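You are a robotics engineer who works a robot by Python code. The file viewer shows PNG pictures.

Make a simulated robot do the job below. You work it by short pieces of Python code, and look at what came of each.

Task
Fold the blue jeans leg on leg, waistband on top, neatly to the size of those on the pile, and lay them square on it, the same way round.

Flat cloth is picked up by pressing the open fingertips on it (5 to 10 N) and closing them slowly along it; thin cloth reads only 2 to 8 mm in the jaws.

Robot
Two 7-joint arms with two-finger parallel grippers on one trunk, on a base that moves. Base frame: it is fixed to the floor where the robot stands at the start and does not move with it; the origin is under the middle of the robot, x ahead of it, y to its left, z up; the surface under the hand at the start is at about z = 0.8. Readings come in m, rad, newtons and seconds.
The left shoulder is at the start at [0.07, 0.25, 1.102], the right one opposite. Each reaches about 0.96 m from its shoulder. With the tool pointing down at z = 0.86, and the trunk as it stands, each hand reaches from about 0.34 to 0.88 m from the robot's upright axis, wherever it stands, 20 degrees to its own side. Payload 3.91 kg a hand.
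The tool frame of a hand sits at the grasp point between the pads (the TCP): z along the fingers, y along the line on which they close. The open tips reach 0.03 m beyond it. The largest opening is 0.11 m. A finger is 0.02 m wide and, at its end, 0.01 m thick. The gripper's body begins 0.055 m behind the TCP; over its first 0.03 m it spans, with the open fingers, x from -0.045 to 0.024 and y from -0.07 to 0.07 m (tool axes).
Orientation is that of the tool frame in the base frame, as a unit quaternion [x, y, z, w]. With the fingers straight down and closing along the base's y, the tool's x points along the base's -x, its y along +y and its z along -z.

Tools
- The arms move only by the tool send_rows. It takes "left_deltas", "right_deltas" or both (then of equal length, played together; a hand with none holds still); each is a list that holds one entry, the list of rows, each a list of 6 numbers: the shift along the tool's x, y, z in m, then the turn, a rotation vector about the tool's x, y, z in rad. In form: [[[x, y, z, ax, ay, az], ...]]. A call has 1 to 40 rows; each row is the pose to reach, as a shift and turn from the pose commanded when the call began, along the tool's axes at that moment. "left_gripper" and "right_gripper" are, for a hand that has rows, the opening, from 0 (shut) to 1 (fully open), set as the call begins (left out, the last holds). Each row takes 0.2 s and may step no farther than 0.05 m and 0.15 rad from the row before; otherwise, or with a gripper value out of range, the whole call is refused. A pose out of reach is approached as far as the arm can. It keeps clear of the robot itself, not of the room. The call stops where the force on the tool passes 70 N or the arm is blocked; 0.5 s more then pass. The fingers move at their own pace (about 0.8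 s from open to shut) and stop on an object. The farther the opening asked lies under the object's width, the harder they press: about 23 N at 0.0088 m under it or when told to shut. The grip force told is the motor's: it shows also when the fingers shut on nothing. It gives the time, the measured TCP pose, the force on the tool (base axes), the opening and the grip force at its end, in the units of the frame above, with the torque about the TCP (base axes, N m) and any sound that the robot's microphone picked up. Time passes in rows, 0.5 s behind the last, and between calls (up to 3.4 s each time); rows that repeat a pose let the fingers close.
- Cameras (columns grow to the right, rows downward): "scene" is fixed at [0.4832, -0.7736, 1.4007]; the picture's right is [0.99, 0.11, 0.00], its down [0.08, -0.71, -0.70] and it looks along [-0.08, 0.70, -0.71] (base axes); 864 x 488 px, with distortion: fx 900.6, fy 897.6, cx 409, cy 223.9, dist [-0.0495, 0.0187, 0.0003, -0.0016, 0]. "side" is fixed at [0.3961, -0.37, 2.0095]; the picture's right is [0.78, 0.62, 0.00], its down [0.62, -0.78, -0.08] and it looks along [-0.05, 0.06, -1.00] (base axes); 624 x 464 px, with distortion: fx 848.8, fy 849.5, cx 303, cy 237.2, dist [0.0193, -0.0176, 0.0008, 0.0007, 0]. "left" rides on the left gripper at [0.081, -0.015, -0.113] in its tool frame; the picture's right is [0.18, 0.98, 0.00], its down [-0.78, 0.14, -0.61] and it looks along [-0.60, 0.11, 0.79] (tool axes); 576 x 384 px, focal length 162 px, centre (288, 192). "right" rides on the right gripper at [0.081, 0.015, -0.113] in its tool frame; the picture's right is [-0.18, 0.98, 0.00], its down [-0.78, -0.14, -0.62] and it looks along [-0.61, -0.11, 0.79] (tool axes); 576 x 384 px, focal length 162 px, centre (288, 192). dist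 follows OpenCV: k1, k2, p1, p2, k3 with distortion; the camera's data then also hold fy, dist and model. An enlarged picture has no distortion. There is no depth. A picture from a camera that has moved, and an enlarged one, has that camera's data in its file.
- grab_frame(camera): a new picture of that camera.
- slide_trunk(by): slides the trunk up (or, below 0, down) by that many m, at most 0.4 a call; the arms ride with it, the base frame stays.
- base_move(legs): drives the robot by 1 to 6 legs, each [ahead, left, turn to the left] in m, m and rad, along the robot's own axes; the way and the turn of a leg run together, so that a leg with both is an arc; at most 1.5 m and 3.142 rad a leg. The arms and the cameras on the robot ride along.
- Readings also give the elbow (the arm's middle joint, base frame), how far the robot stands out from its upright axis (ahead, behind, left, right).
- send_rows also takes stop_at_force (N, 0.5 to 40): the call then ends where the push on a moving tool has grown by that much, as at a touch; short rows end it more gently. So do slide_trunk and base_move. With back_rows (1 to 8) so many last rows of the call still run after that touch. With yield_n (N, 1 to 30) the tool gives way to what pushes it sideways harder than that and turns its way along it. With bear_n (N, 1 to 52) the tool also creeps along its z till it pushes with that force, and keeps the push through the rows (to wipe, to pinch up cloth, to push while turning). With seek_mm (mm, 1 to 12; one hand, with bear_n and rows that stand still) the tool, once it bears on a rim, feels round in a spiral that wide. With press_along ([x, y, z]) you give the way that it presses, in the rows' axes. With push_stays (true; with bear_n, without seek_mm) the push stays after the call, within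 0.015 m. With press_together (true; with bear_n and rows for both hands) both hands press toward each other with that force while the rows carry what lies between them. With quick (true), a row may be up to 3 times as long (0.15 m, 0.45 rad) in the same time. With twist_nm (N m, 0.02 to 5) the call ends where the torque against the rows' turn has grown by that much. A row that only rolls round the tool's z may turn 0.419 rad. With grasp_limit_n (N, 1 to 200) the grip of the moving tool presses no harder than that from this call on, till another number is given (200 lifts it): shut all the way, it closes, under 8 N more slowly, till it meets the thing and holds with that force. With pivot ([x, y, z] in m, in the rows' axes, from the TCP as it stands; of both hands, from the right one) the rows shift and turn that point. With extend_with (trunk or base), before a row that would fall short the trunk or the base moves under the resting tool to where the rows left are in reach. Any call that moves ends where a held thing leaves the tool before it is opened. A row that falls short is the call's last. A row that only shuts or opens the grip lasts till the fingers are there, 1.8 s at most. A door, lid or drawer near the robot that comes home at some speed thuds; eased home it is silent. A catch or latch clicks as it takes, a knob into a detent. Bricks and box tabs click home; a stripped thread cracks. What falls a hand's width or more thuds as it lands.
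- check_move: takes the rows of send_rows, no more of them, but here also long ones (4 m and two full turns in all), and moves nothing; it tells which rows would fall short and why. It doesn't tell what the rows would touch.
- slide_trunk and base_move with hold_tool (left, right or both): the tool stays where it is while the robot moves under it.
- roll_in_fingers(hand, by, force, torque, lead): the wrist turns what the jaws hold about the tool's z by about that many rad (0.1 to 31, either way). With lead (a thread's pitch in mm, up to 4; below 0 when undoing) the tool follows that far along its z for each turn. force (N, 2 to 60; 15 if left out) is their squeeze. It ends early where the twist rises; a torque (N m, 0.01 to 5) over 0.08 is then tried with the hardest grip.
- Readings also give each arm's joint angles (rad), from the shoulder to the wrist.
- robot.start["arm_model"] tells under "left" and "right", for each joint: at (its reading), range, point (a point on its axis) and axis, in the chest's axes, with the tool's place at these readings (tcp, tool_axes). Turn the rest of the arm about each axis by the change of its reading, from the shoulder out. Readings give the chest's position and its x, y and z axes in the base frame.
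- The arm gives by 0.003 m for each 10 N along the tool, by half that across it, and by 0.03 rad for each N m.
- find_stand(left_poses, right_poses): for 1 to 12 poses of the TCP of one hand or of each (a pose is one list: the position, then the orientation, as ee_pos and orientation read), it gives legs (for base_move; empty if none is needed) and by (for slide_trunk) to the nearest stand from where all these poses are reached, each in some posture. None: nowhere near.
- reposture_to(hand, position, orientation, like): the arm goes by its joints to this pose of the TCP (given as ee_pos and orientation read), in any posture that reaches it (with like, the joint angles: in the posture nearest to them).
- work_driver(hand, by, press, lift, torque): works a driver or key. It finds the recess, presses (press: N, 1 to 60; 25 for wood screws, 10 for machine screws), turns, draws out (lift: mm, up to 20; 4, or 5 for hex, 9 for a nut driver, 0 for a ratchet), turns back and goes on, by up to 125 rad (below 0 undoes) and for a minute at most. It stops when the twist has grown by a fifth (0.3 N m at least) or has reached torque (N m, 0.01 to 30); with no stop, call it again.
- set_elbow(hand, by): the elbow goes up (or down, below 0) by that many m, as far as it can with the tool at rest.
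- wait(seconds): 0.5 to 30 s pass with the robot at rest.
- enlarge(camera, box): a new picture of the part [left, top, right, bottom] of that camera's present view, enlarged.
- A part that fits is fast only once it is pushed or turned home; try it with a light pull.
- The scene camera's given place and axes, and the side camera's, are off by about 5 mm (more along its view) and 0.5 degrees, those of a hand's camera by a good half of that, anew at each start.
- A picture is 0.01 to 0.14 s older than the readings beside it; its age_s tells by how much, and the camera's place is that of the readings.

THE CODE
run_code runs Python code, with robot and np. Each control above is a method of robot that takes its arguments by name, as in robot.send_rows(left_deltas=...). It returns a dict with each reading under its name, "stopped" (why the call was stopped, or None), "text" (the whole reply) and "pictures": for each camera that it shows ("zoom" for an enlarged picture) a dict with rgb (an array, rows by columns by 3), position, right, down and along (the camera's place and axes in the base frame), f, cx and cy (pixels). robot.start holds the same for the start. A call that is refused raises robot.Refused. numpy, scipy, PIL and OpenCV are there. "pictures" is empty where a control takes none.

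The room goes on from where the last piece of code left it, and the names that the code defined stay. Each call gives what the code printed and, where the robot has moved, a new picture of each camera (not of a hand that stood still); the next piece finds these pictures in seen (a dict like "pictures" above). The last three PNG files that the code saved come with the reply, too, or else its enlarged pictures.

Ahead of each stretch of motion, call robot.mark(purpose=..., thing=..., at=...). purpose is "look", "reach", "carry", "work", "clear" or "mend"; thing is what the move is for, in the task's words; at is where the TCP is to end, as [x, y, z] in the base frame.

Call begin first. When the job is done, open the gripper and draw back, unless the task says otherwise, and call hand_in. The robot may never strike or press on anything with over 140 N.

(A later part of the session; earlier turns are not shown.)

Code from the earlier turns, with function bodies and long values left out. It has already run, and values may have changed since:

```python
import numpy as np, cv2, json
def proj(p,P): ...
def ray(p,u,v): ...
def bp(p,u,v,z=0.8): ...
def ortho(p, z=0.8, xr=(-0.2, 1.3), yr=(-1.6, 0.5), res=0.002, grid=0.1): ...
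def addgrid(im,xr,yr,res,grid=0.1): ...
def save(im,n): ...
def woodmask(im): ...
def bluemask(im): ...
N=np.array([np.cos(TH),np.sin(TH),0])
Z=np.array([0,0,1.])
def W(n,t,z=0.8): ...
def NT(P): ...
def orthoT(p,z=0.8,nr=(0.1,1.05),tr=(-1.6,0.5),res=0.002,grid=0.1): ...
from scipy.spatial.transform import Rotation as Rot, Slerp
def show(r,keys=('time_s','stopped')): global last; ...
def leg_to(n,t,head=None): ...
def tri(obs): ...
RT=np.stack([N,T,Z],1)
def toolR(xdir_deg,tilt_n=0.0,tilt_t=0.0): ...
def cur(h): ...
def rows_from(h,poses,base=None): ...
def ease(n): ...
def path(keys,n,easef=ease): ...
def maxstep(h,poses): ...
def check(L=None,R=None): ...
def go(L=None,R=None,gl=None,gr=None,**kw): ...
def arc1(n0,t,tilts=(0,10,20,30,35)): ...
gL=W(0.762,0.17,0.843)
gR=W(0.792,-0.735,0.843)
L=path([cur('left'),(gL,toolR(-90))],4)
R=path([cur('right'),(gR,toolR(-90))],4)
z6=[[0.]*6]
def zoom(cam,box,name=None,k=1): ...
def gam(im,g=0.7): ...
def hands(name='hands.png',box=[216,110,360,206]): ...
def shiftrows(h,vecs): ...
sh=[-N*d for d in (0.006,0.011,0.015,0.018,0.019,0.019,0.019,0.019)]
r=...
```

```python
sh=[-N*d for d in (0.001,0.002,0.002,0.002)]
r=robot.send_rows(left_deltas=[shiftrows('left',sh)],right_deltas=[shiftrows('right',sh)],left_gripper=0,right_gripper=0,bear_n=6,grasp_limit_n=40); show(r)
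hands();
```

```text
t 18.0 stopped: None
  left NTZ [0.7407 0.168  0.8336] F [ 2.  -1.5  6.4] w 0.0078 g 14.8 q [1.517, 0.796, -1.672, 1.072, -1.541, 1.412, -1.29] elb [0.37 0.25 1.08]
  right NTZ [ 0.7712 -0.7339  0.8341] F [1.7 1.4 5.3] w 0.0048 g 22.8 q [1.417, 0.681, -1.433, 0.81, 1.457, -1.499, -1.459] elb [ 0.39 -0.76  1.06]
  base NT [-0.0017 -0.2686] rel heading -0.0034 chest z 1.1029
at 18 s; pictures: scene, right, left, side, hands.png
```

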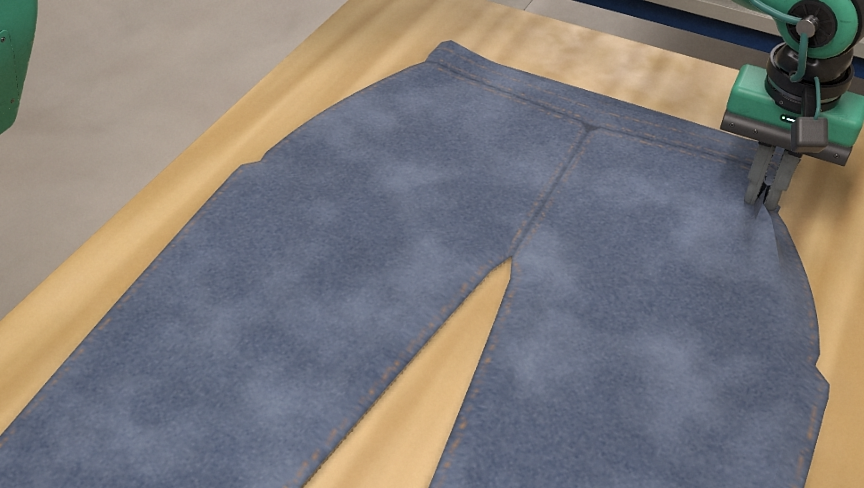

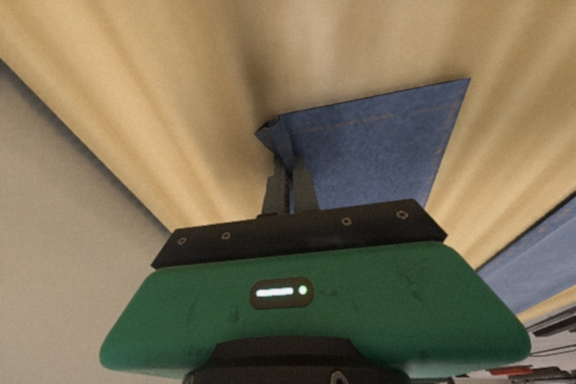

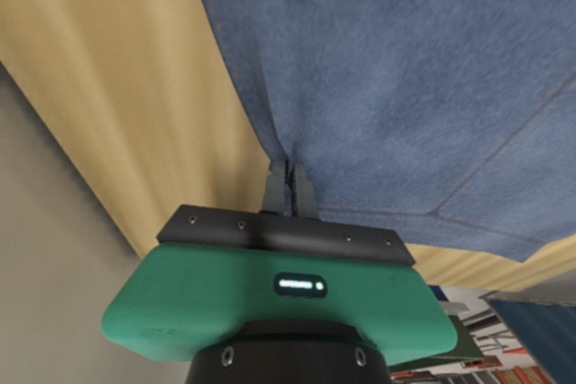

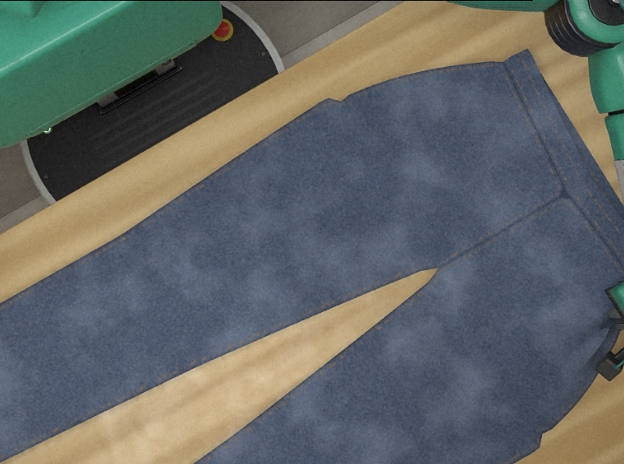

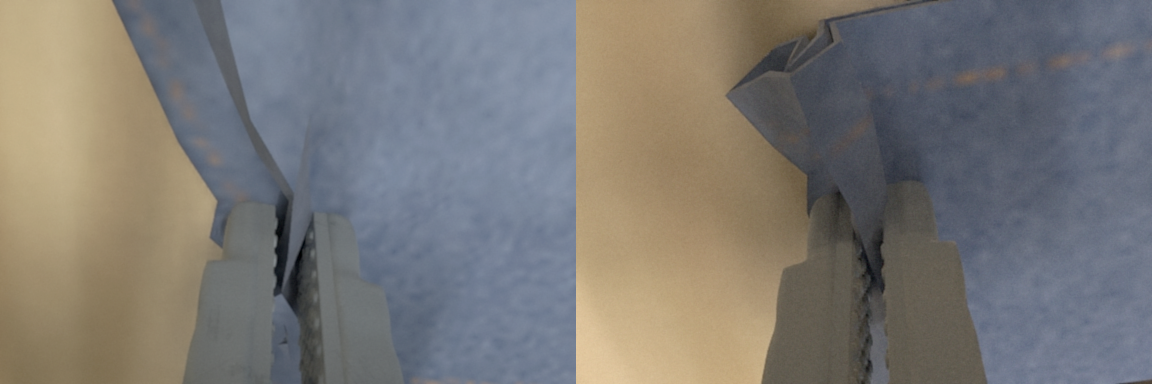

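```python
def tip(n,t,h,R): return (W(n,t,0.803+h)-0.03*R.apply([0,0,1]),R)
def tipof(h):
    p,R=cur(h); return NT(p+0.03*R.apply([0,0,1]))-[0,0,0.803]
tL,tR=0.169,-0.736
kL=[(0.728,0.06,0),(0.675,0.132,3),(0.60,0.168,8),(0.535,0.170,13),(0.46,0.145,20),(0.405,0.09,26),(0.372,0.02,30)]
kR=[(0.757,0.055,0),(0.69,0.115,3),(0.60,0.128,8),(0.51,0.125,13),(0.425,0.115,20),(0.367,0.078,26),(0.332,0.02,30)]
KL=[tip(n,tL,h,toolR(-90,a)) for n,h,a in kL]; KR=[tip(n,tR,h,toolR(-90,a)) for n,h,a in kR]
r=check(KL,KR); print(tipof('left'),tipof('right'))
```

```text
every row is in reach
[7.40833336e-01 1.68010281e-01 6.00299704e-04] [ 0.77124293 -0.73377931  0.00110024]
at 18 s; pictures: scene, side
```

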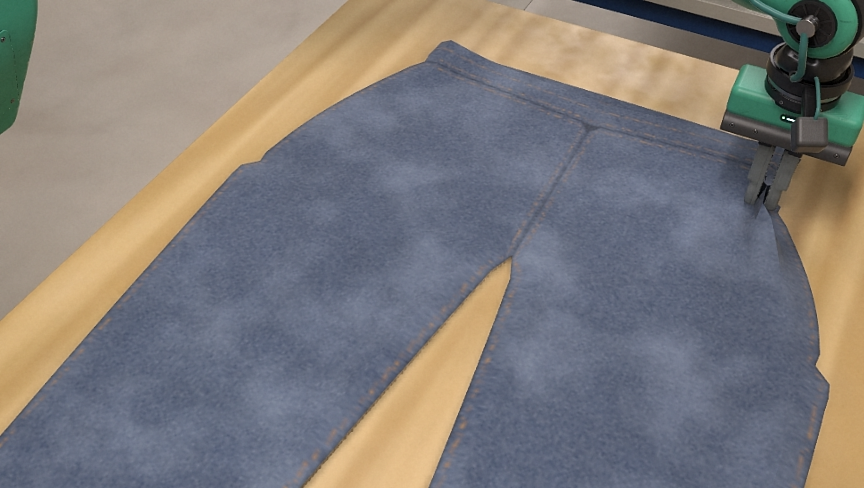

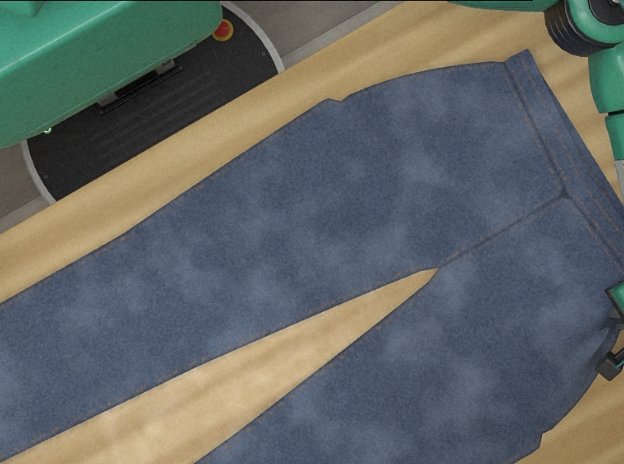

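```python
from scipy.interpolate import CubicSpline, PchipInterpolator
def path2(KA,KB,n,easef=ease):
    def dd(K): return np.array([max(np.linalg.norm(K[i+1][0]-K[i][0]),(K[i][1].inv()*K[i+1][1]).magnitude()/3,1e-4) for i in range(len(K)-1)])
    sK=np.r_[0,np.cumsum(np.maximum(dd(KA),dd(KB)))]; sK/=sK[-1]; u=np.clip(easef(n),0,1); out=[]
    for K in (KA,KB):
        Ps=NT(np.array([k[0] for k in K])); Q=PchipInterpolator(sK,Ps)(u)@RT.T; sl=Slerp(sK,Rot.concatenate([k[1] for k in K]))(u)
        out.append([(Q[i],sl[i]) for i in range(n)])
    return out
L,R=path2([cur('left')]+KL[:4],[cur('right')]+KR[:4],18)
print(maxstep('left',L),maxstep('right',R))
robot.mark(purpose='work',thing='blue jeans: fold leg on leg',at=[float(v) for v in KR[-1][0]])
r=go(L,R); print(tipof('left'),tipof('right'))
```

```text
(np.float64(0.0319), 0.03) (np.float64(0.0332), 0.03)
t 22.1 stopped: None
  left NTZ [0.5268 0.168  0.998 ] F [-0.  -3.5 -1.9] w 0.0062 g 10.5 q [1.785, 1.384, -1.573, 2.009, -1.587, 1.56, -0.939] elb [0.17 0.37 1.12]
  right NTZ [ 0.5014 -0.7349  0.9532] F [ 0.2  3.5 -1.2] w 0.0047 g 22.7 q [1.45, 1.473, -1.33, 2.049, 1.487, -1.485, -0.997] elb [ 0.12 -0.92  1.1 ]
  base NT [-0.0017 -0.2686] rel heading -0.0034 chest z 1.1038
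[0.53332255 0.1681344  0.16571034] [ 0.50808381 -0.73501136  0.12095032]
at 22 s; pictures: scene, right, left, side
```

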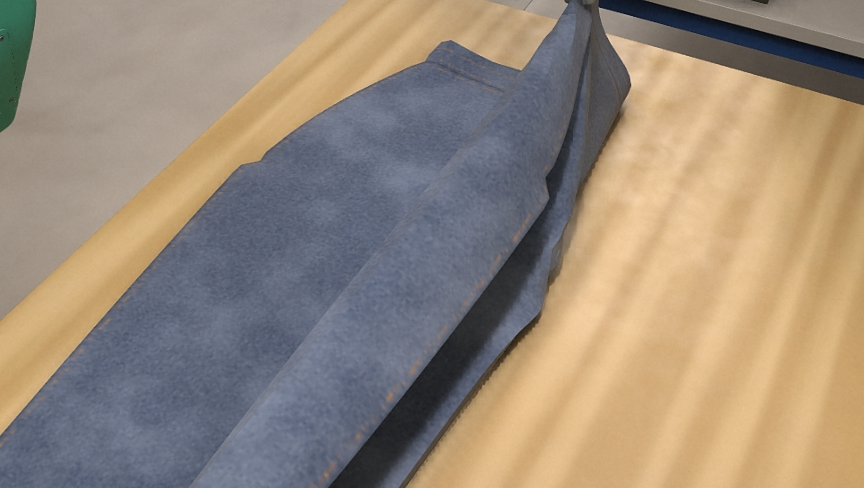

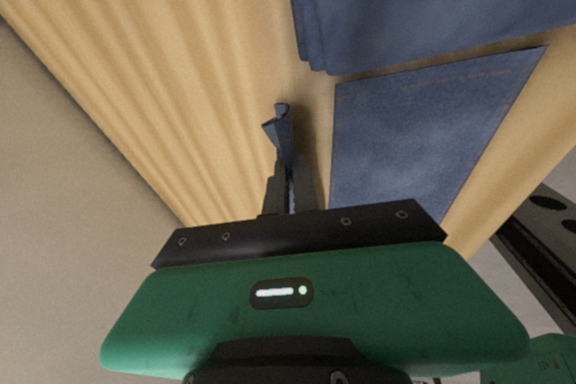

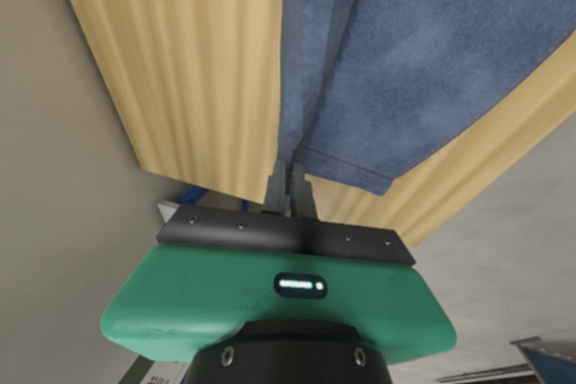

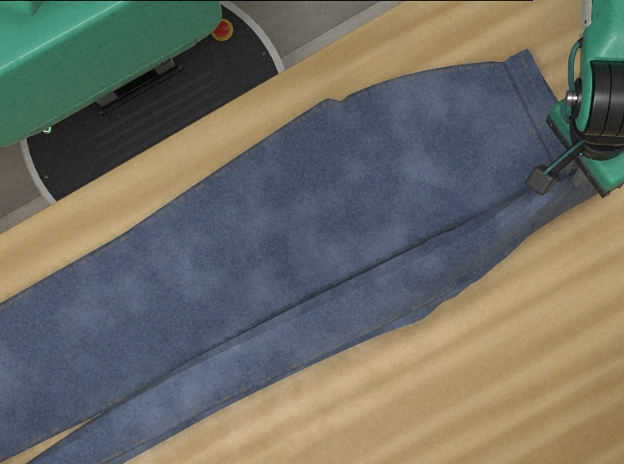

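```python
P3=dict(seen)
zoom('scene',[420,0,720,200],'z1.png'); zoom('right',[220,40,400,200],'z2.png',2); zoom('left',[200,0,440,220],'z3.png',2);
```

```text
at 23 s; pictures: z1.png, z2.png, z3.png
```

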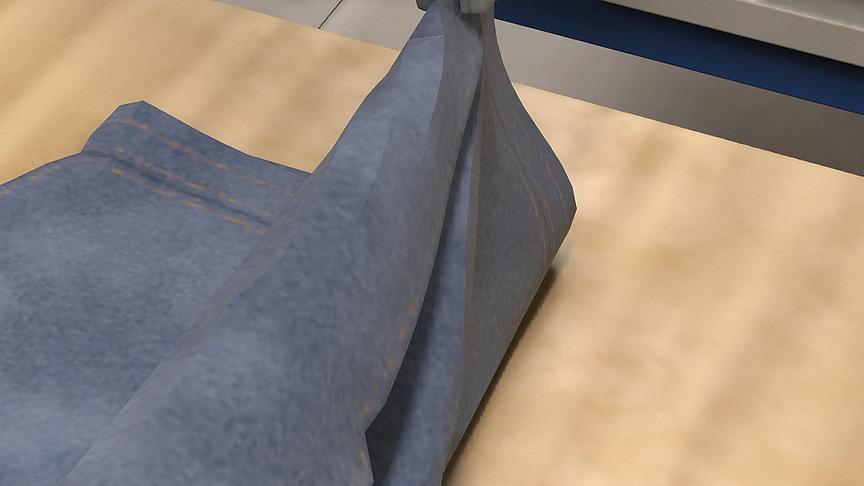

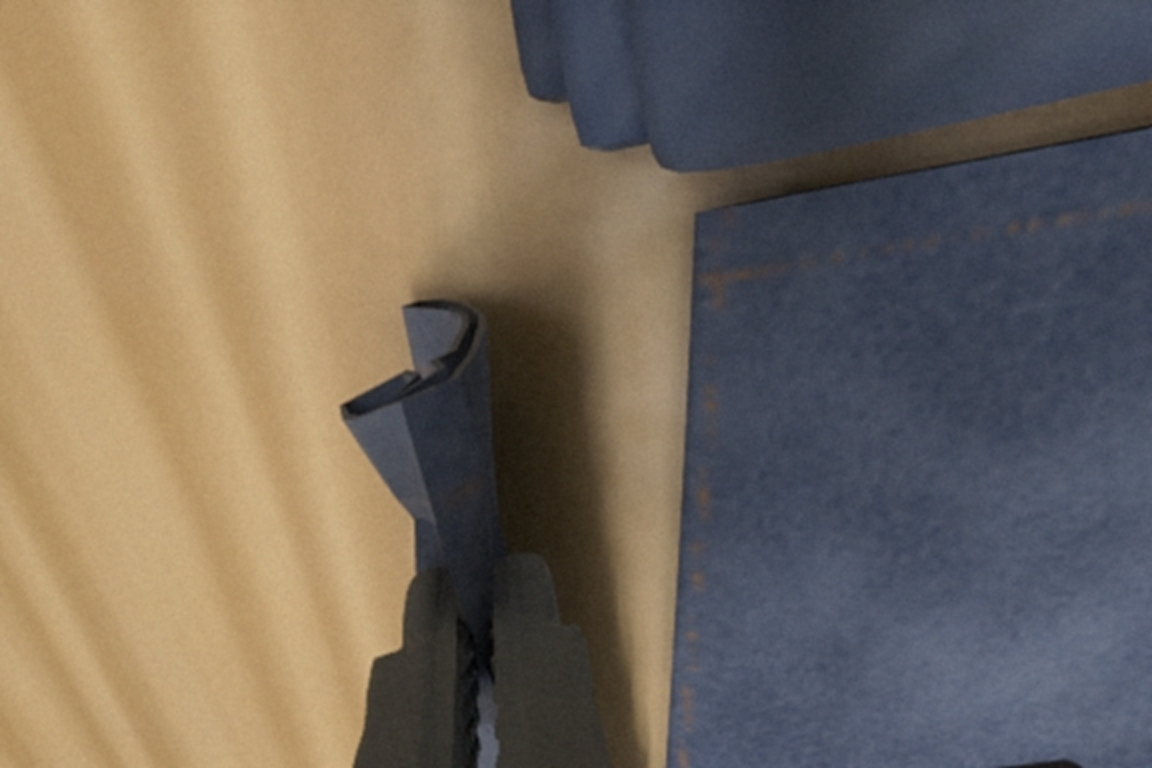

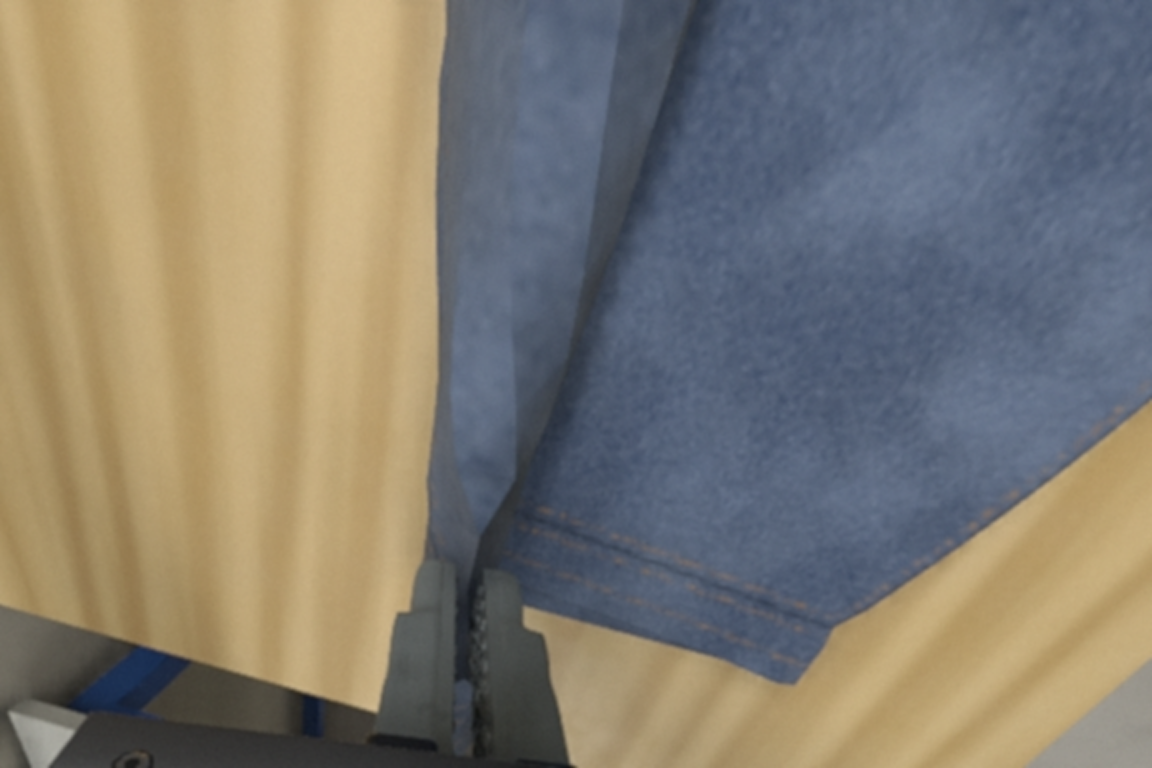

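```python
L,R=path2([cur('left')]+KL[4:],[cur('right')]+KR[4:],16)
print(maxstep('left',L),maxstep('right',R))
r=go(L,R,gl=0,gr=0,grasp_limit_n=200); print(tipof('left'),tipof('right'))
P4=dict(seen)
```

```text
(np.float64(0.0283), 0.036) (np.float64(0.0248), 0.035)
t 27.4 stopped: None
  left NTZ [0.3587 0.1692 0.8494] F [-0.5 -1.3  0.4] w 0.0053 g 23.2 q [1.581, 1.948, -1.93, 2.522, -2.227, 0.956, -0.81] elb [-0.05  0.36  1.09]
  right NTZ [ 0.3176 -0.7362  0.8481] F [ 0.8  2.3 -0.4] w 0.0046 g 23.0 q [1.342, 2.08, -1.785, 2.522, 0.96, -0.784, -0.925] elb [-0.11 -0.88  1.14]
  base NT [-0.0017 -0.2686] rel heading -0.0034 chest z 1.103
[0.37362483 0.16919891 0.02040306] [ 0.3326374  -0.73625472  0.01912897]
at 27 s; pictures: scene, right, left, side
```

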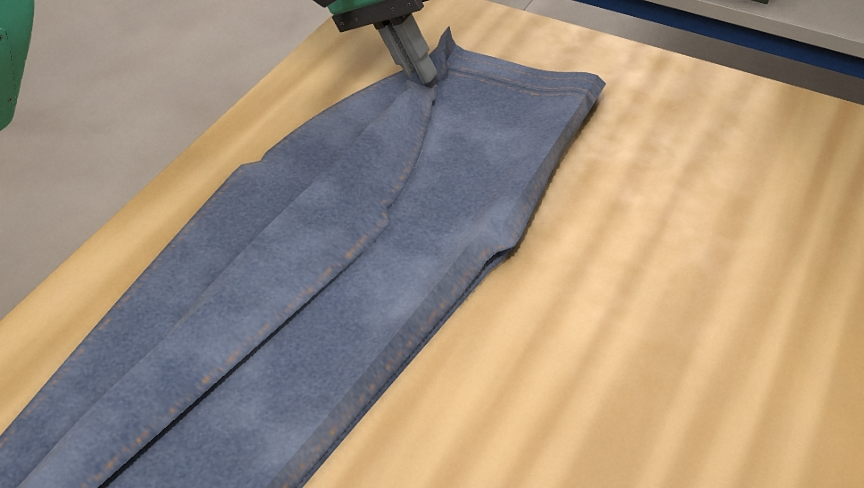

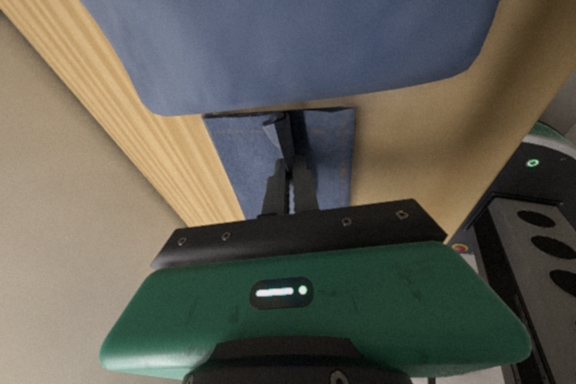

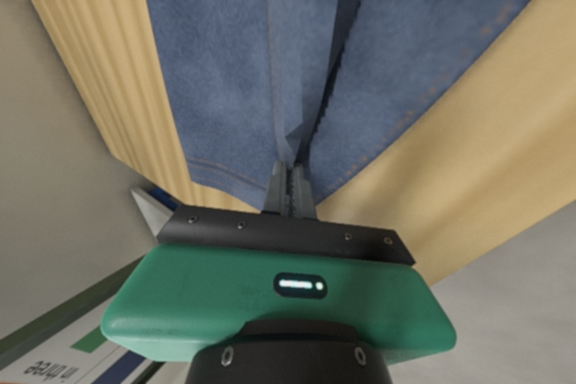

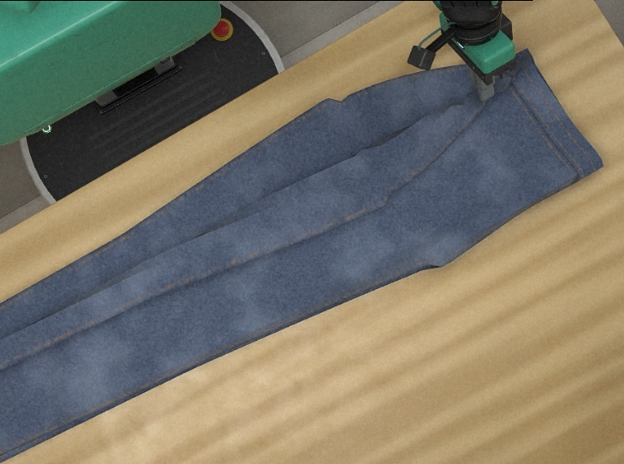

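```python
kw=dict(nr=(0.2,0.65),tr=(-0.7,0.35),res=0.0008,grid=0.05)
save(np.vstack([orthoT(P4['side'],z=0.812,**kw),orthoT(P4['scene'],z=0.812,**kw)]),'o.png')
z=zoom('left',[0,260,186,384]); save(cv2.resize(z['rgb'][::-1,::-1],None,fx=1.5,fy=1.5),'z1.png')
zoom('right',[190,80,390,220],'z2.png',2);
```

```text
at 27 s; pictures: o.png, z1.png, z2.png
```

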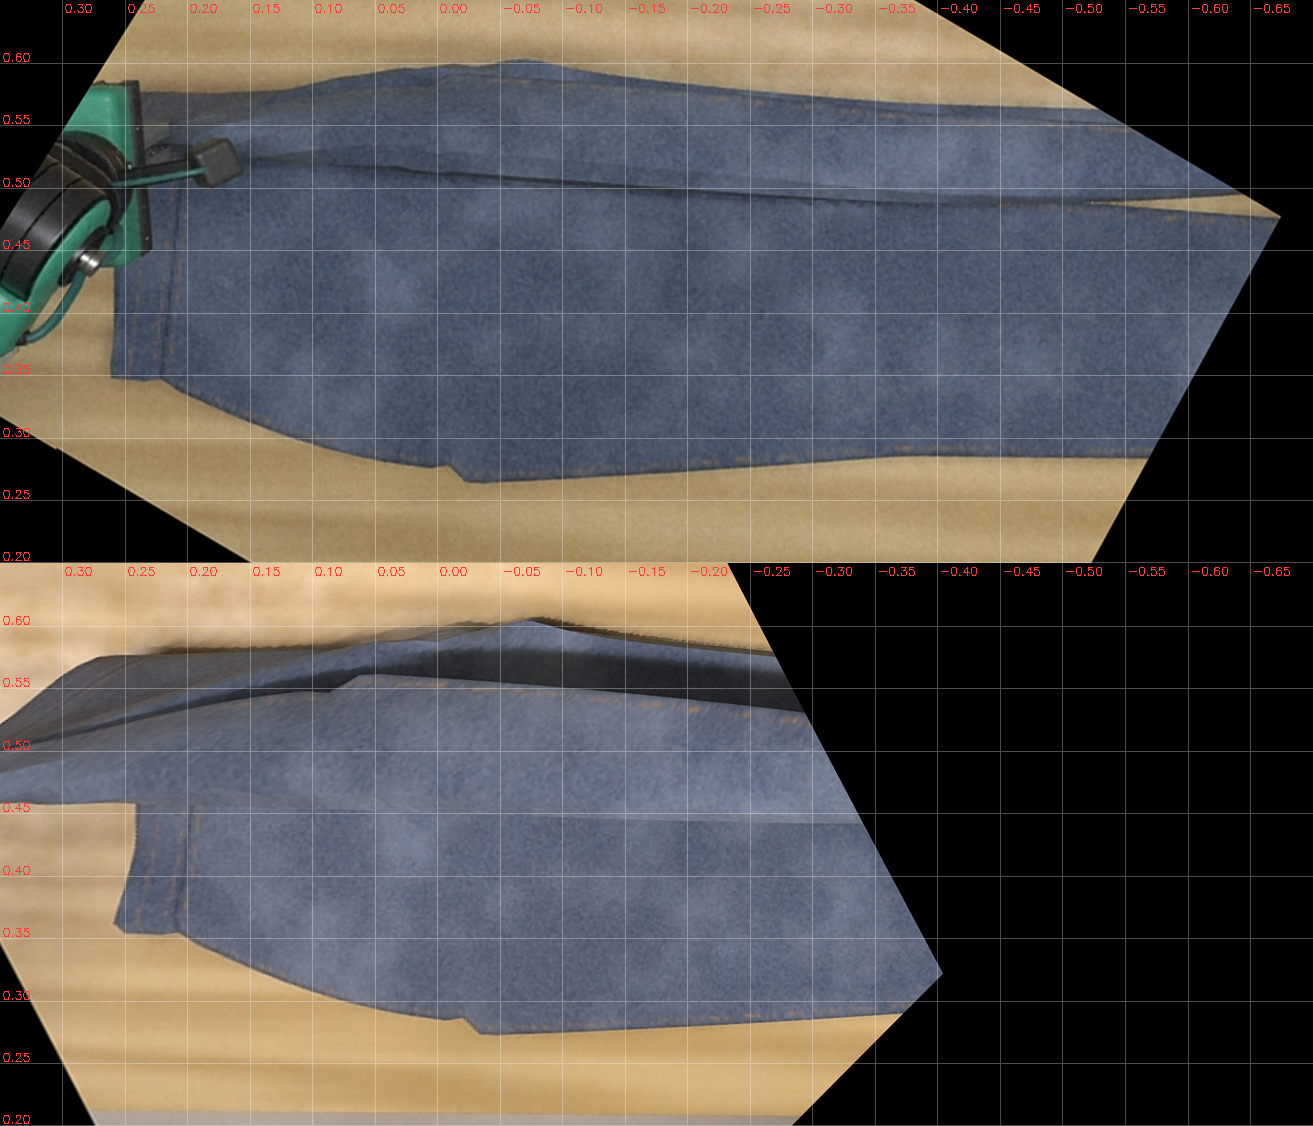

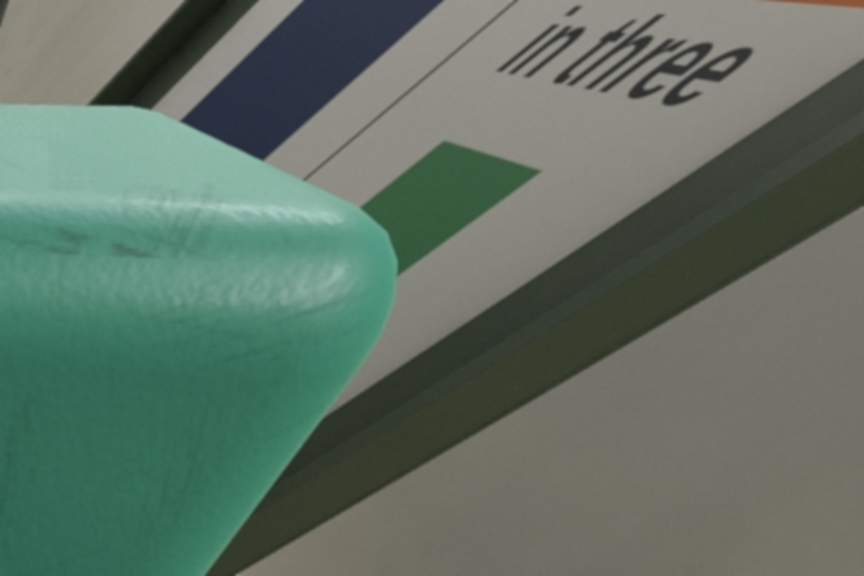

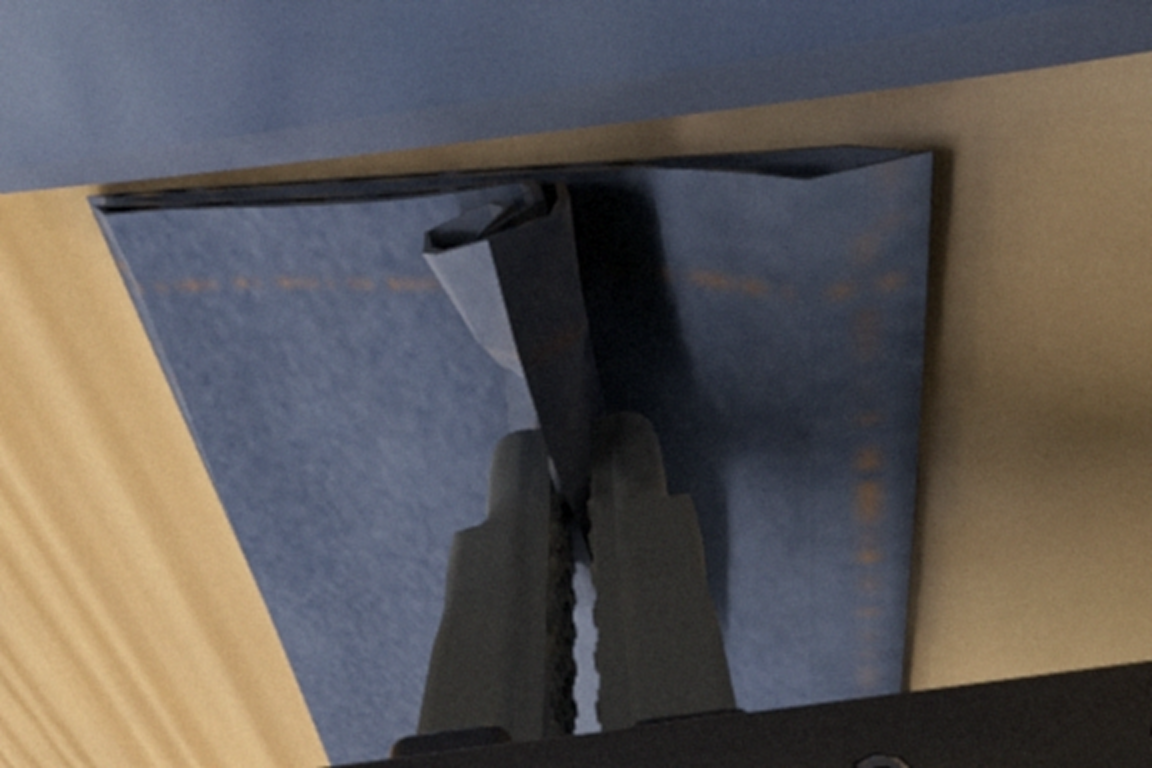

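```python
def grab(c): return robot.grab_frame(camera=c)['pictures'][c]
P4={c:grab(c) for c in('side','scene','left','right')}
kw=dict(nr=(0.2,0.65),tr=(-0.7,0.35),res=0.0008,grid=0.05)
save(np.vstack([orthoT(P4['side'],z=0.812,**kw),orthoT(P4['scene'],z=0.812,**kw)]),'o.png')
zoom('scene',[300,0,620,280],'z1.png');
```

```text
at 27 s; pictures: o.png, z1.png
```

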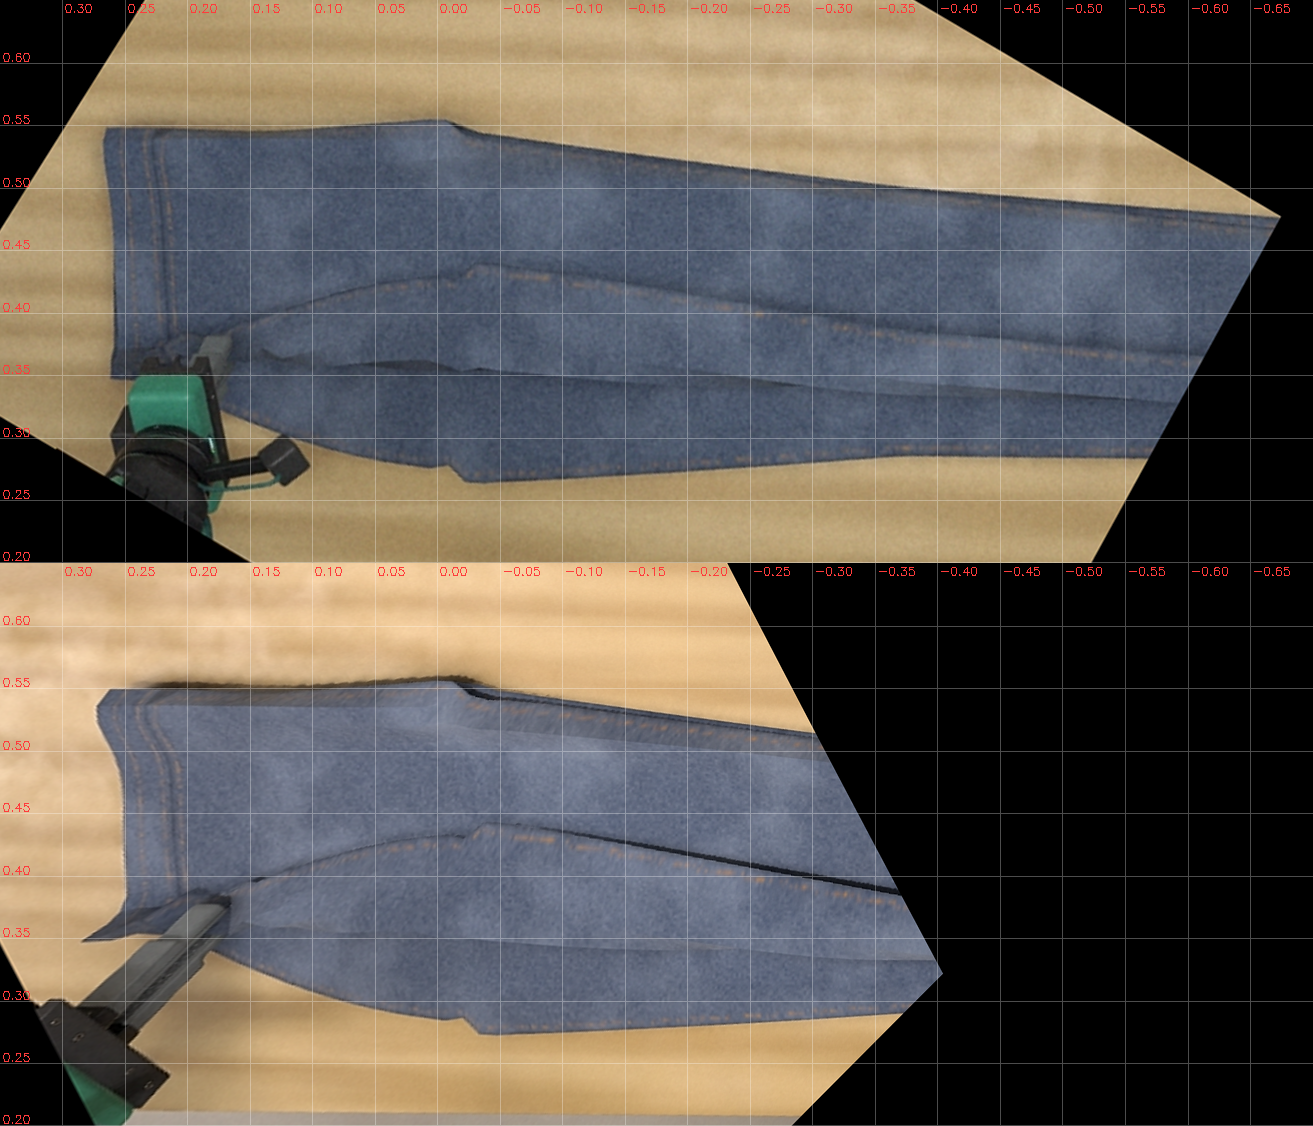

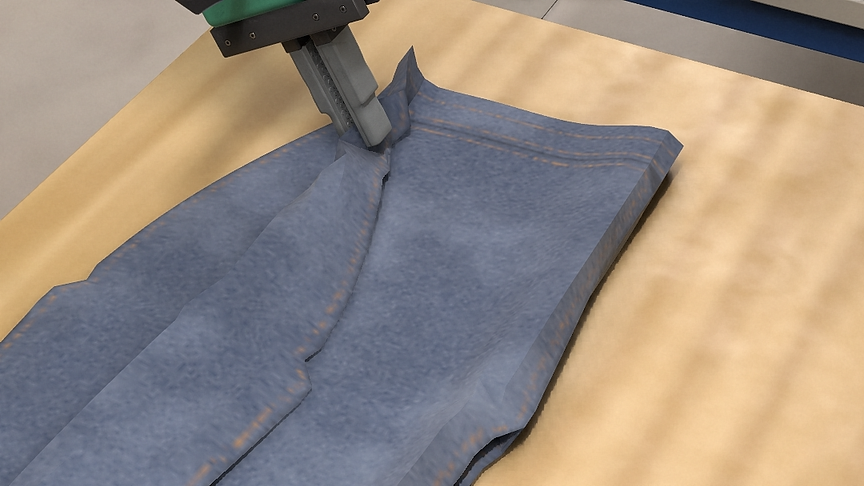

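```python
KL=[cur('left'),tip(0.345,0.169,0.027,toolR(-90,21)),tip(0.305,0.169,0.045,toolR(-90,9)),tip(0.30,0.169,0.13,toolR(-90,0))]
KR=[cur('right'),tip(0.304,-0.736,0.027,toolR(-90,21)),tip(0.265,-0.736,0.045,toolR(-90,9)),tip(0.27,-0.73,0.13,toolR(-90,0))]
L,R=path2(KL,KR,11); L=[cur('left')]+L; R=[cur('right')]+R
c=check(L,R)
if 'every row' in c['text']:
    robot.mark(purpose='clear',thing='blue jeans',at=[float(v) for v in KR[-1][0]])
    r=go(L,R,gl=0.28,gr=0.28); print(tipof('left'),tipof('right'))
```

```text
left hand would fall short: row 6, 7 (row 6: joint 4 at its end (1 is at the shoulder); short by 0.022 m and 0.087 rad; another posture of the arm reaches the last pose; with extend_with the robot looks for a place from which the rows are in reach)
right hand would fall short: row 5, 6, 7 (row 5: joint 4 at its end (1 is at the shoulder); short by 0.008 m and 0.035 rad; another posture of the arm reaches the last pose; with extend_with the robot looks for a place from which the rows are in reach)
at 27 s; pictures: scene, side
```

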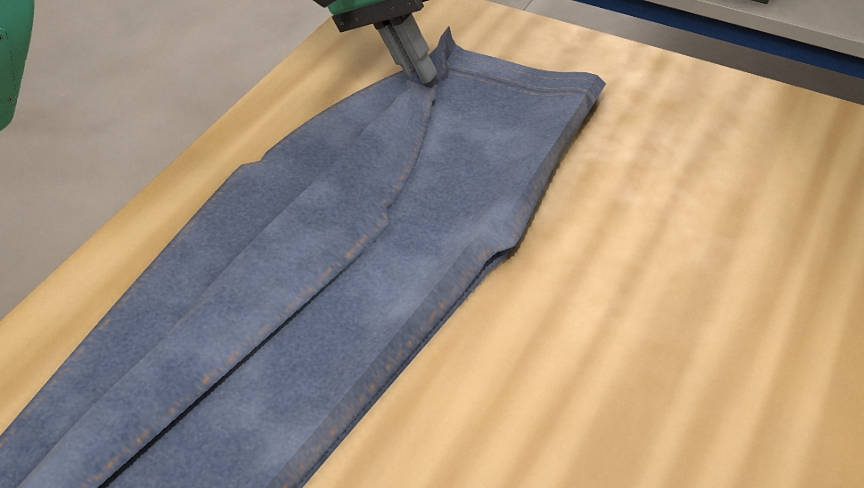

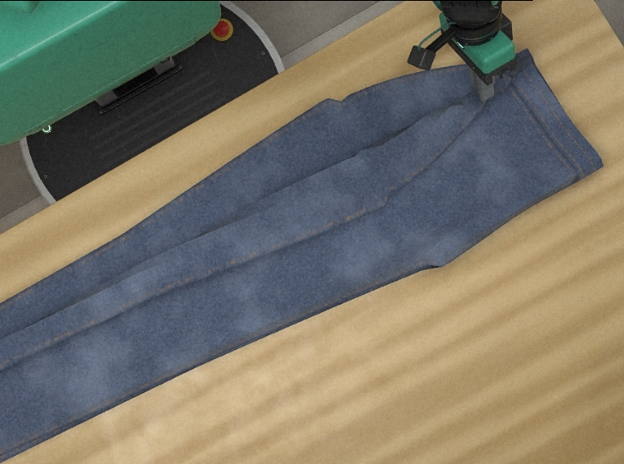

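```python
KL=[cur('left'),tip(0.345,0.169,0.027,toolR(-90,17)),tip(0.305,0.169,0.045,toolR(-90,2)),tip(0.31,0.169,0.13,toolR(-90,-4))]
KR=[cur('right'),tip(0.304,-0.736,0.027,toolR(-90,17)),tip(0.265,-0.736,0.045,toolR(-90,2)),tip(0.28,-0.73,0.13,toolR(-90,-4))]
L,R=path2(KL,KR,11); L=[cur('left')]+L; R=[cur('right')]+R
print(maxstep('left',L),maxstep('right',R))
c=check(L,R)
if 'every row' in c['text']:
    robot.mark(purpose='clear',thing='blue jeans',at=[float(v) for v in KR[-1][0]])
    r=go(L,R,gl=0.28,gr=0.28); print(tipof('left'),tipof('right'))
```

```text
(np.float64(0.0269), 0.119) (np.float64(0.0273), 0.119)
every row is in reach
t 30.9 stopped: None
  left NTZ [0.3108 0.1689 0.9622] F [-0.2  0.2  0.2] w 0.0302 g 0.1 q [1.686, 1.789, -1.484, 2.433, -1.407, 1.761, -0.901] elb [0.01 0.38 1.1 ]
  right NTZ [ 0.2816 -0.7304  0.9625] F [ 0.   0.4 -0.3] w 0.0306 g 0.1 q [1.36, 1.916, -1.216, 2.44, 1.761, -1.662, -1.038] elb [-0.05 -0.9   1.13]
  base NT [-0.0017 -0.2686] rel heading -0.0034 chest z 1.1035
[0.30892874 0.16904227 0.12925719] [ 0.27973177 -0.73048199  0.12955914]
at 31 s; pictures: scene, right, left, side
```

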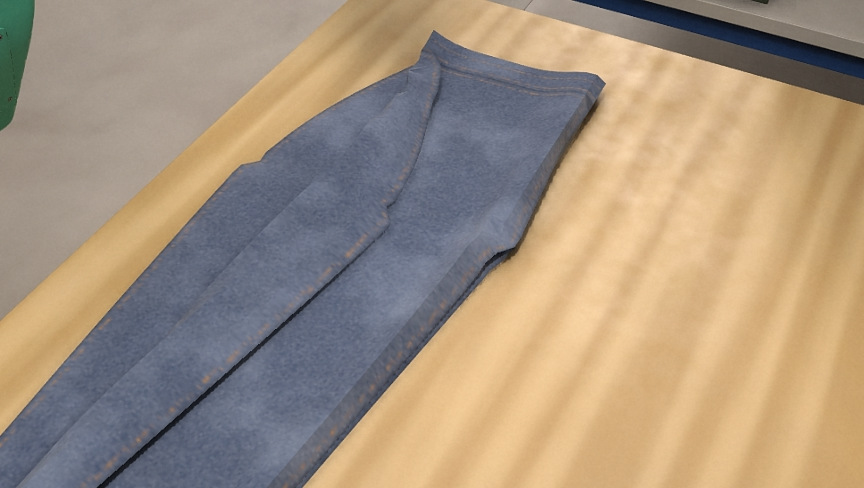

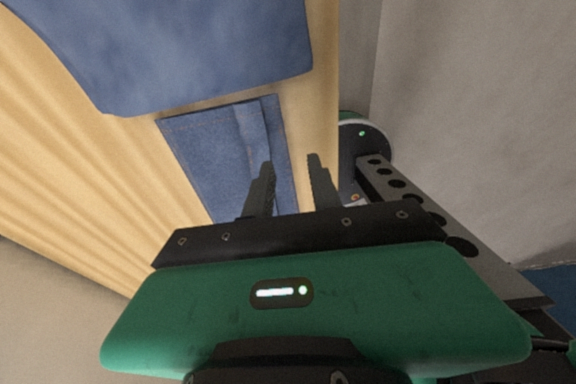

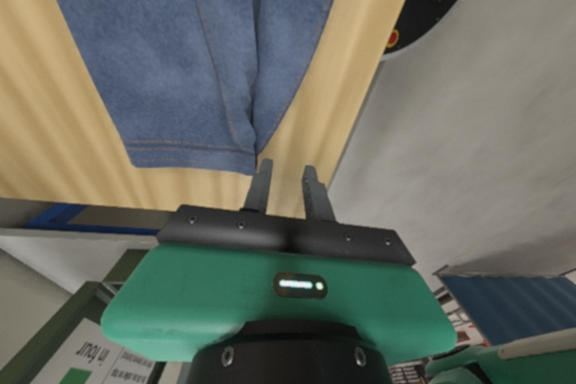

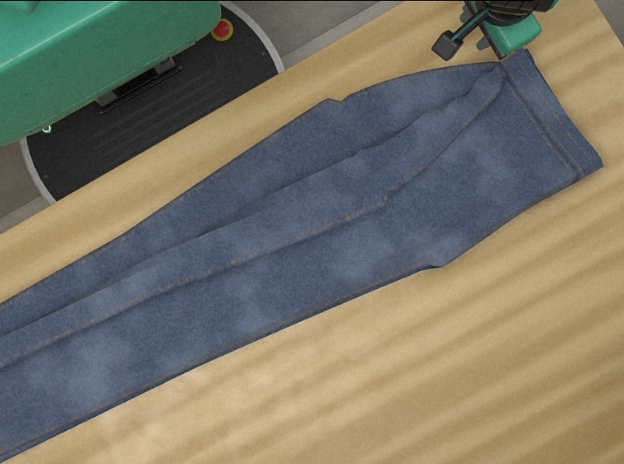

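```python
P5={c:grab(c) for c in('side','scene','left','right')}
kw=dict(nr=(0.2,0.6),tr=(-0.85,0.3),res=0.0008,grid=0.05)
a=orthoT(P5['side'],z=0.815,**{**kw,'grid':0}); b=orthoT(P5['right'],z=0.815,**{**kw,'grid':0})
c=np.where(a.sum(-1,keepdims=True)>0,a,b)
save(gam(np.vstack([addgrid(c,kw['nr'],kw['tr'],kw['res'],0.05),orthoT(P5['scene'],z=0.815,**kw)])),'o.png')
z=zoom('right',[150,70,330,190]); save(gam(cv2.resize(z['rgb'],None,fx=2,fy=2,interpolation=cv2.INTER_CUBIC)),'z2.png')
zoom('scene',[200,20,520,280],'z1.png');
```

```text
at 31 s; pictures: o.png, z2.png, z1.png
```

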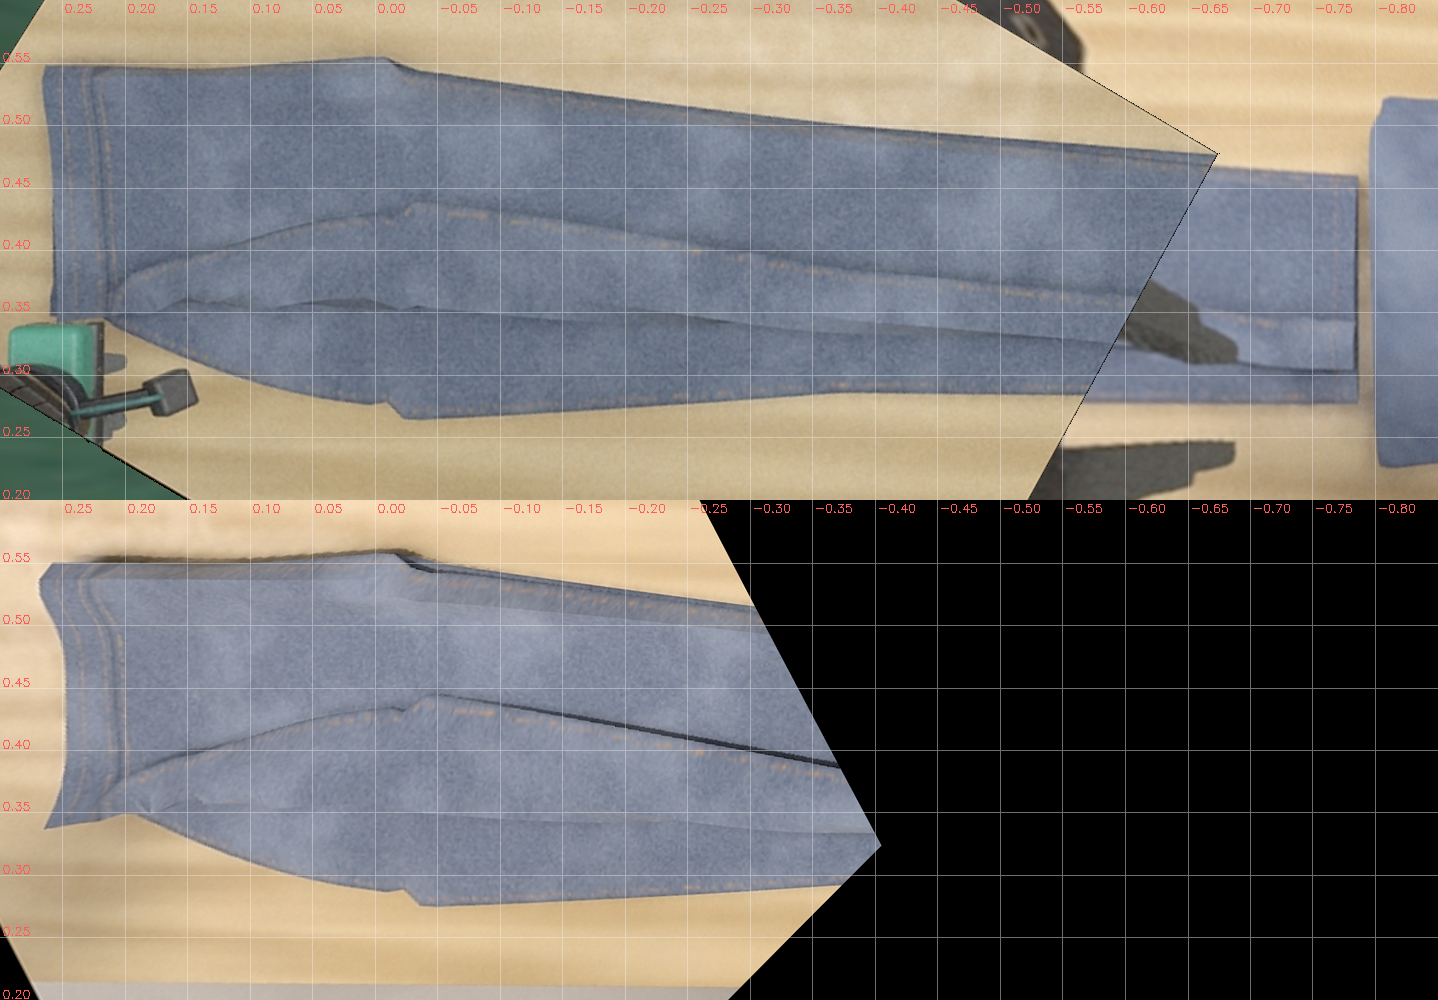

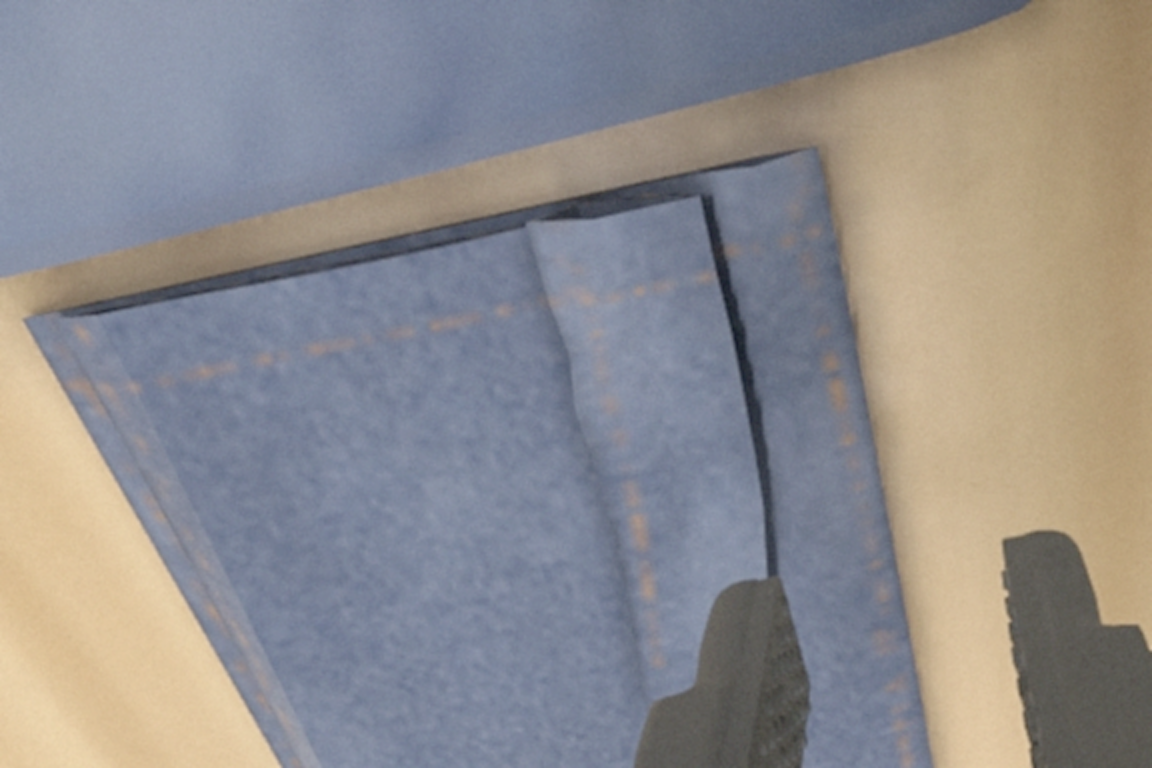

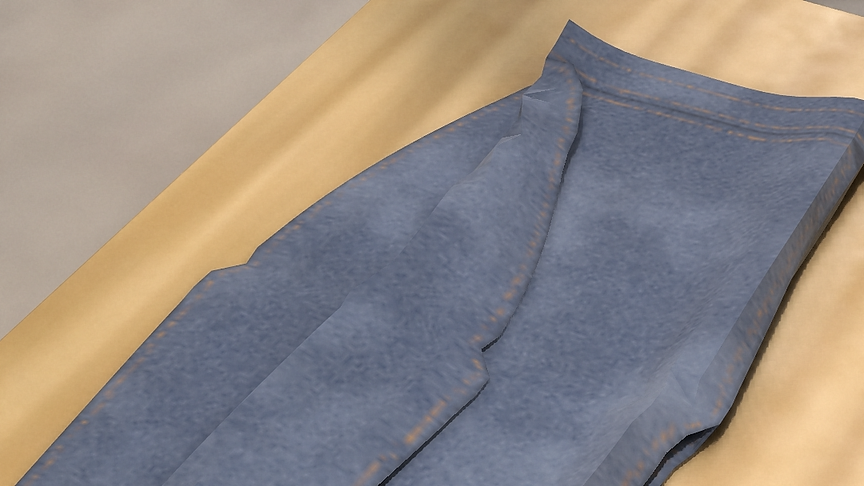

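```python
robot.mark(purpose='mend',thing='blue jeans: turned-back seam',at=[float(v) for v in W(0.335,-0.735,0.865)])
r=robot.base_move(legs=[leg_to(-0.15,-0.37)],hold_tool='both'); show(r)
def seq(h,keys,n): return path2([cur(h)]+keys,[cur(h)]+keys,n)[0]
hL=tip(0.425,-0.055,0.035,toolR(-90,-3)); hR=tip(0.338,-0.735,0.035,toolR(-90,-3))
L,R=path2([cur('left'),tip(0.40,-0.01,0.085,toolR(-90,-3)),hL],[cur('right'),tip(0.325,-0.734,0.08,toolR(-90,-3)),hR],12)
print(maxstep('left',L),maxstep('right',R))
r=go(L,R,gl=0.30,gr=0.27); print(tipof('left'),tipof('right'))
hands(box=[198,90,378,210]);
```

```text
t 35.2 stopped: None
  left NTZ [0.3124 0.1703 0.9602] F [-0.3  0.1  0.2] w 0.0302 g 0.0 q [1.593, 1.511, -1.464, 1.859, -1.51, 1.752, -1.211] elb [-0.03  0.28  1.11]
  right NTZ [ 0.2802 -0.7309  0.9604] F [-0.1  0.3 -0.1] w 0.0306 g 0.1 q [1.328, 1.292, -1.15, 2.19, 1.674, -1.803, -0.682] elb [ 0.04 -1.    1.08]
  base NT [-0.1467 -0.367 ] rel heading -0.0024 chest z 1.1022
(np.float64(0.0387), 0.002) (np.float64(0.0165), 0.002)
t 38.7 stopped: None
  left NTZ [ 0.4274 -0.0552  0.8695] F [0.1 0.3 0.4] w 0.0333 g 0.0 q [1.475, 0.976, -1.548, 1.784, -1.599, 1.56, -0.757] elb [0.17 0.2  1.08]
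  right NTZ [ 0.3402 -0.735   0.8695] F [ 0.4  0.1 -0.2] w 0.0306 g 0.1 q [1.189, 1.192, -1.225, 2.023, 1.473, -1.655, -0.777] elb [ 0.07 -0.98  1.05]
  base NT [-0.1467 -0.367 ] rel heading -0.0024 chest z 1.1013
[ 0.42579206 -0.05518221  0.03654254] [ 0.33863153 -0.73506728  0.03653938]
at 39 s; pictures: scene, right, left, side, hands.png
```

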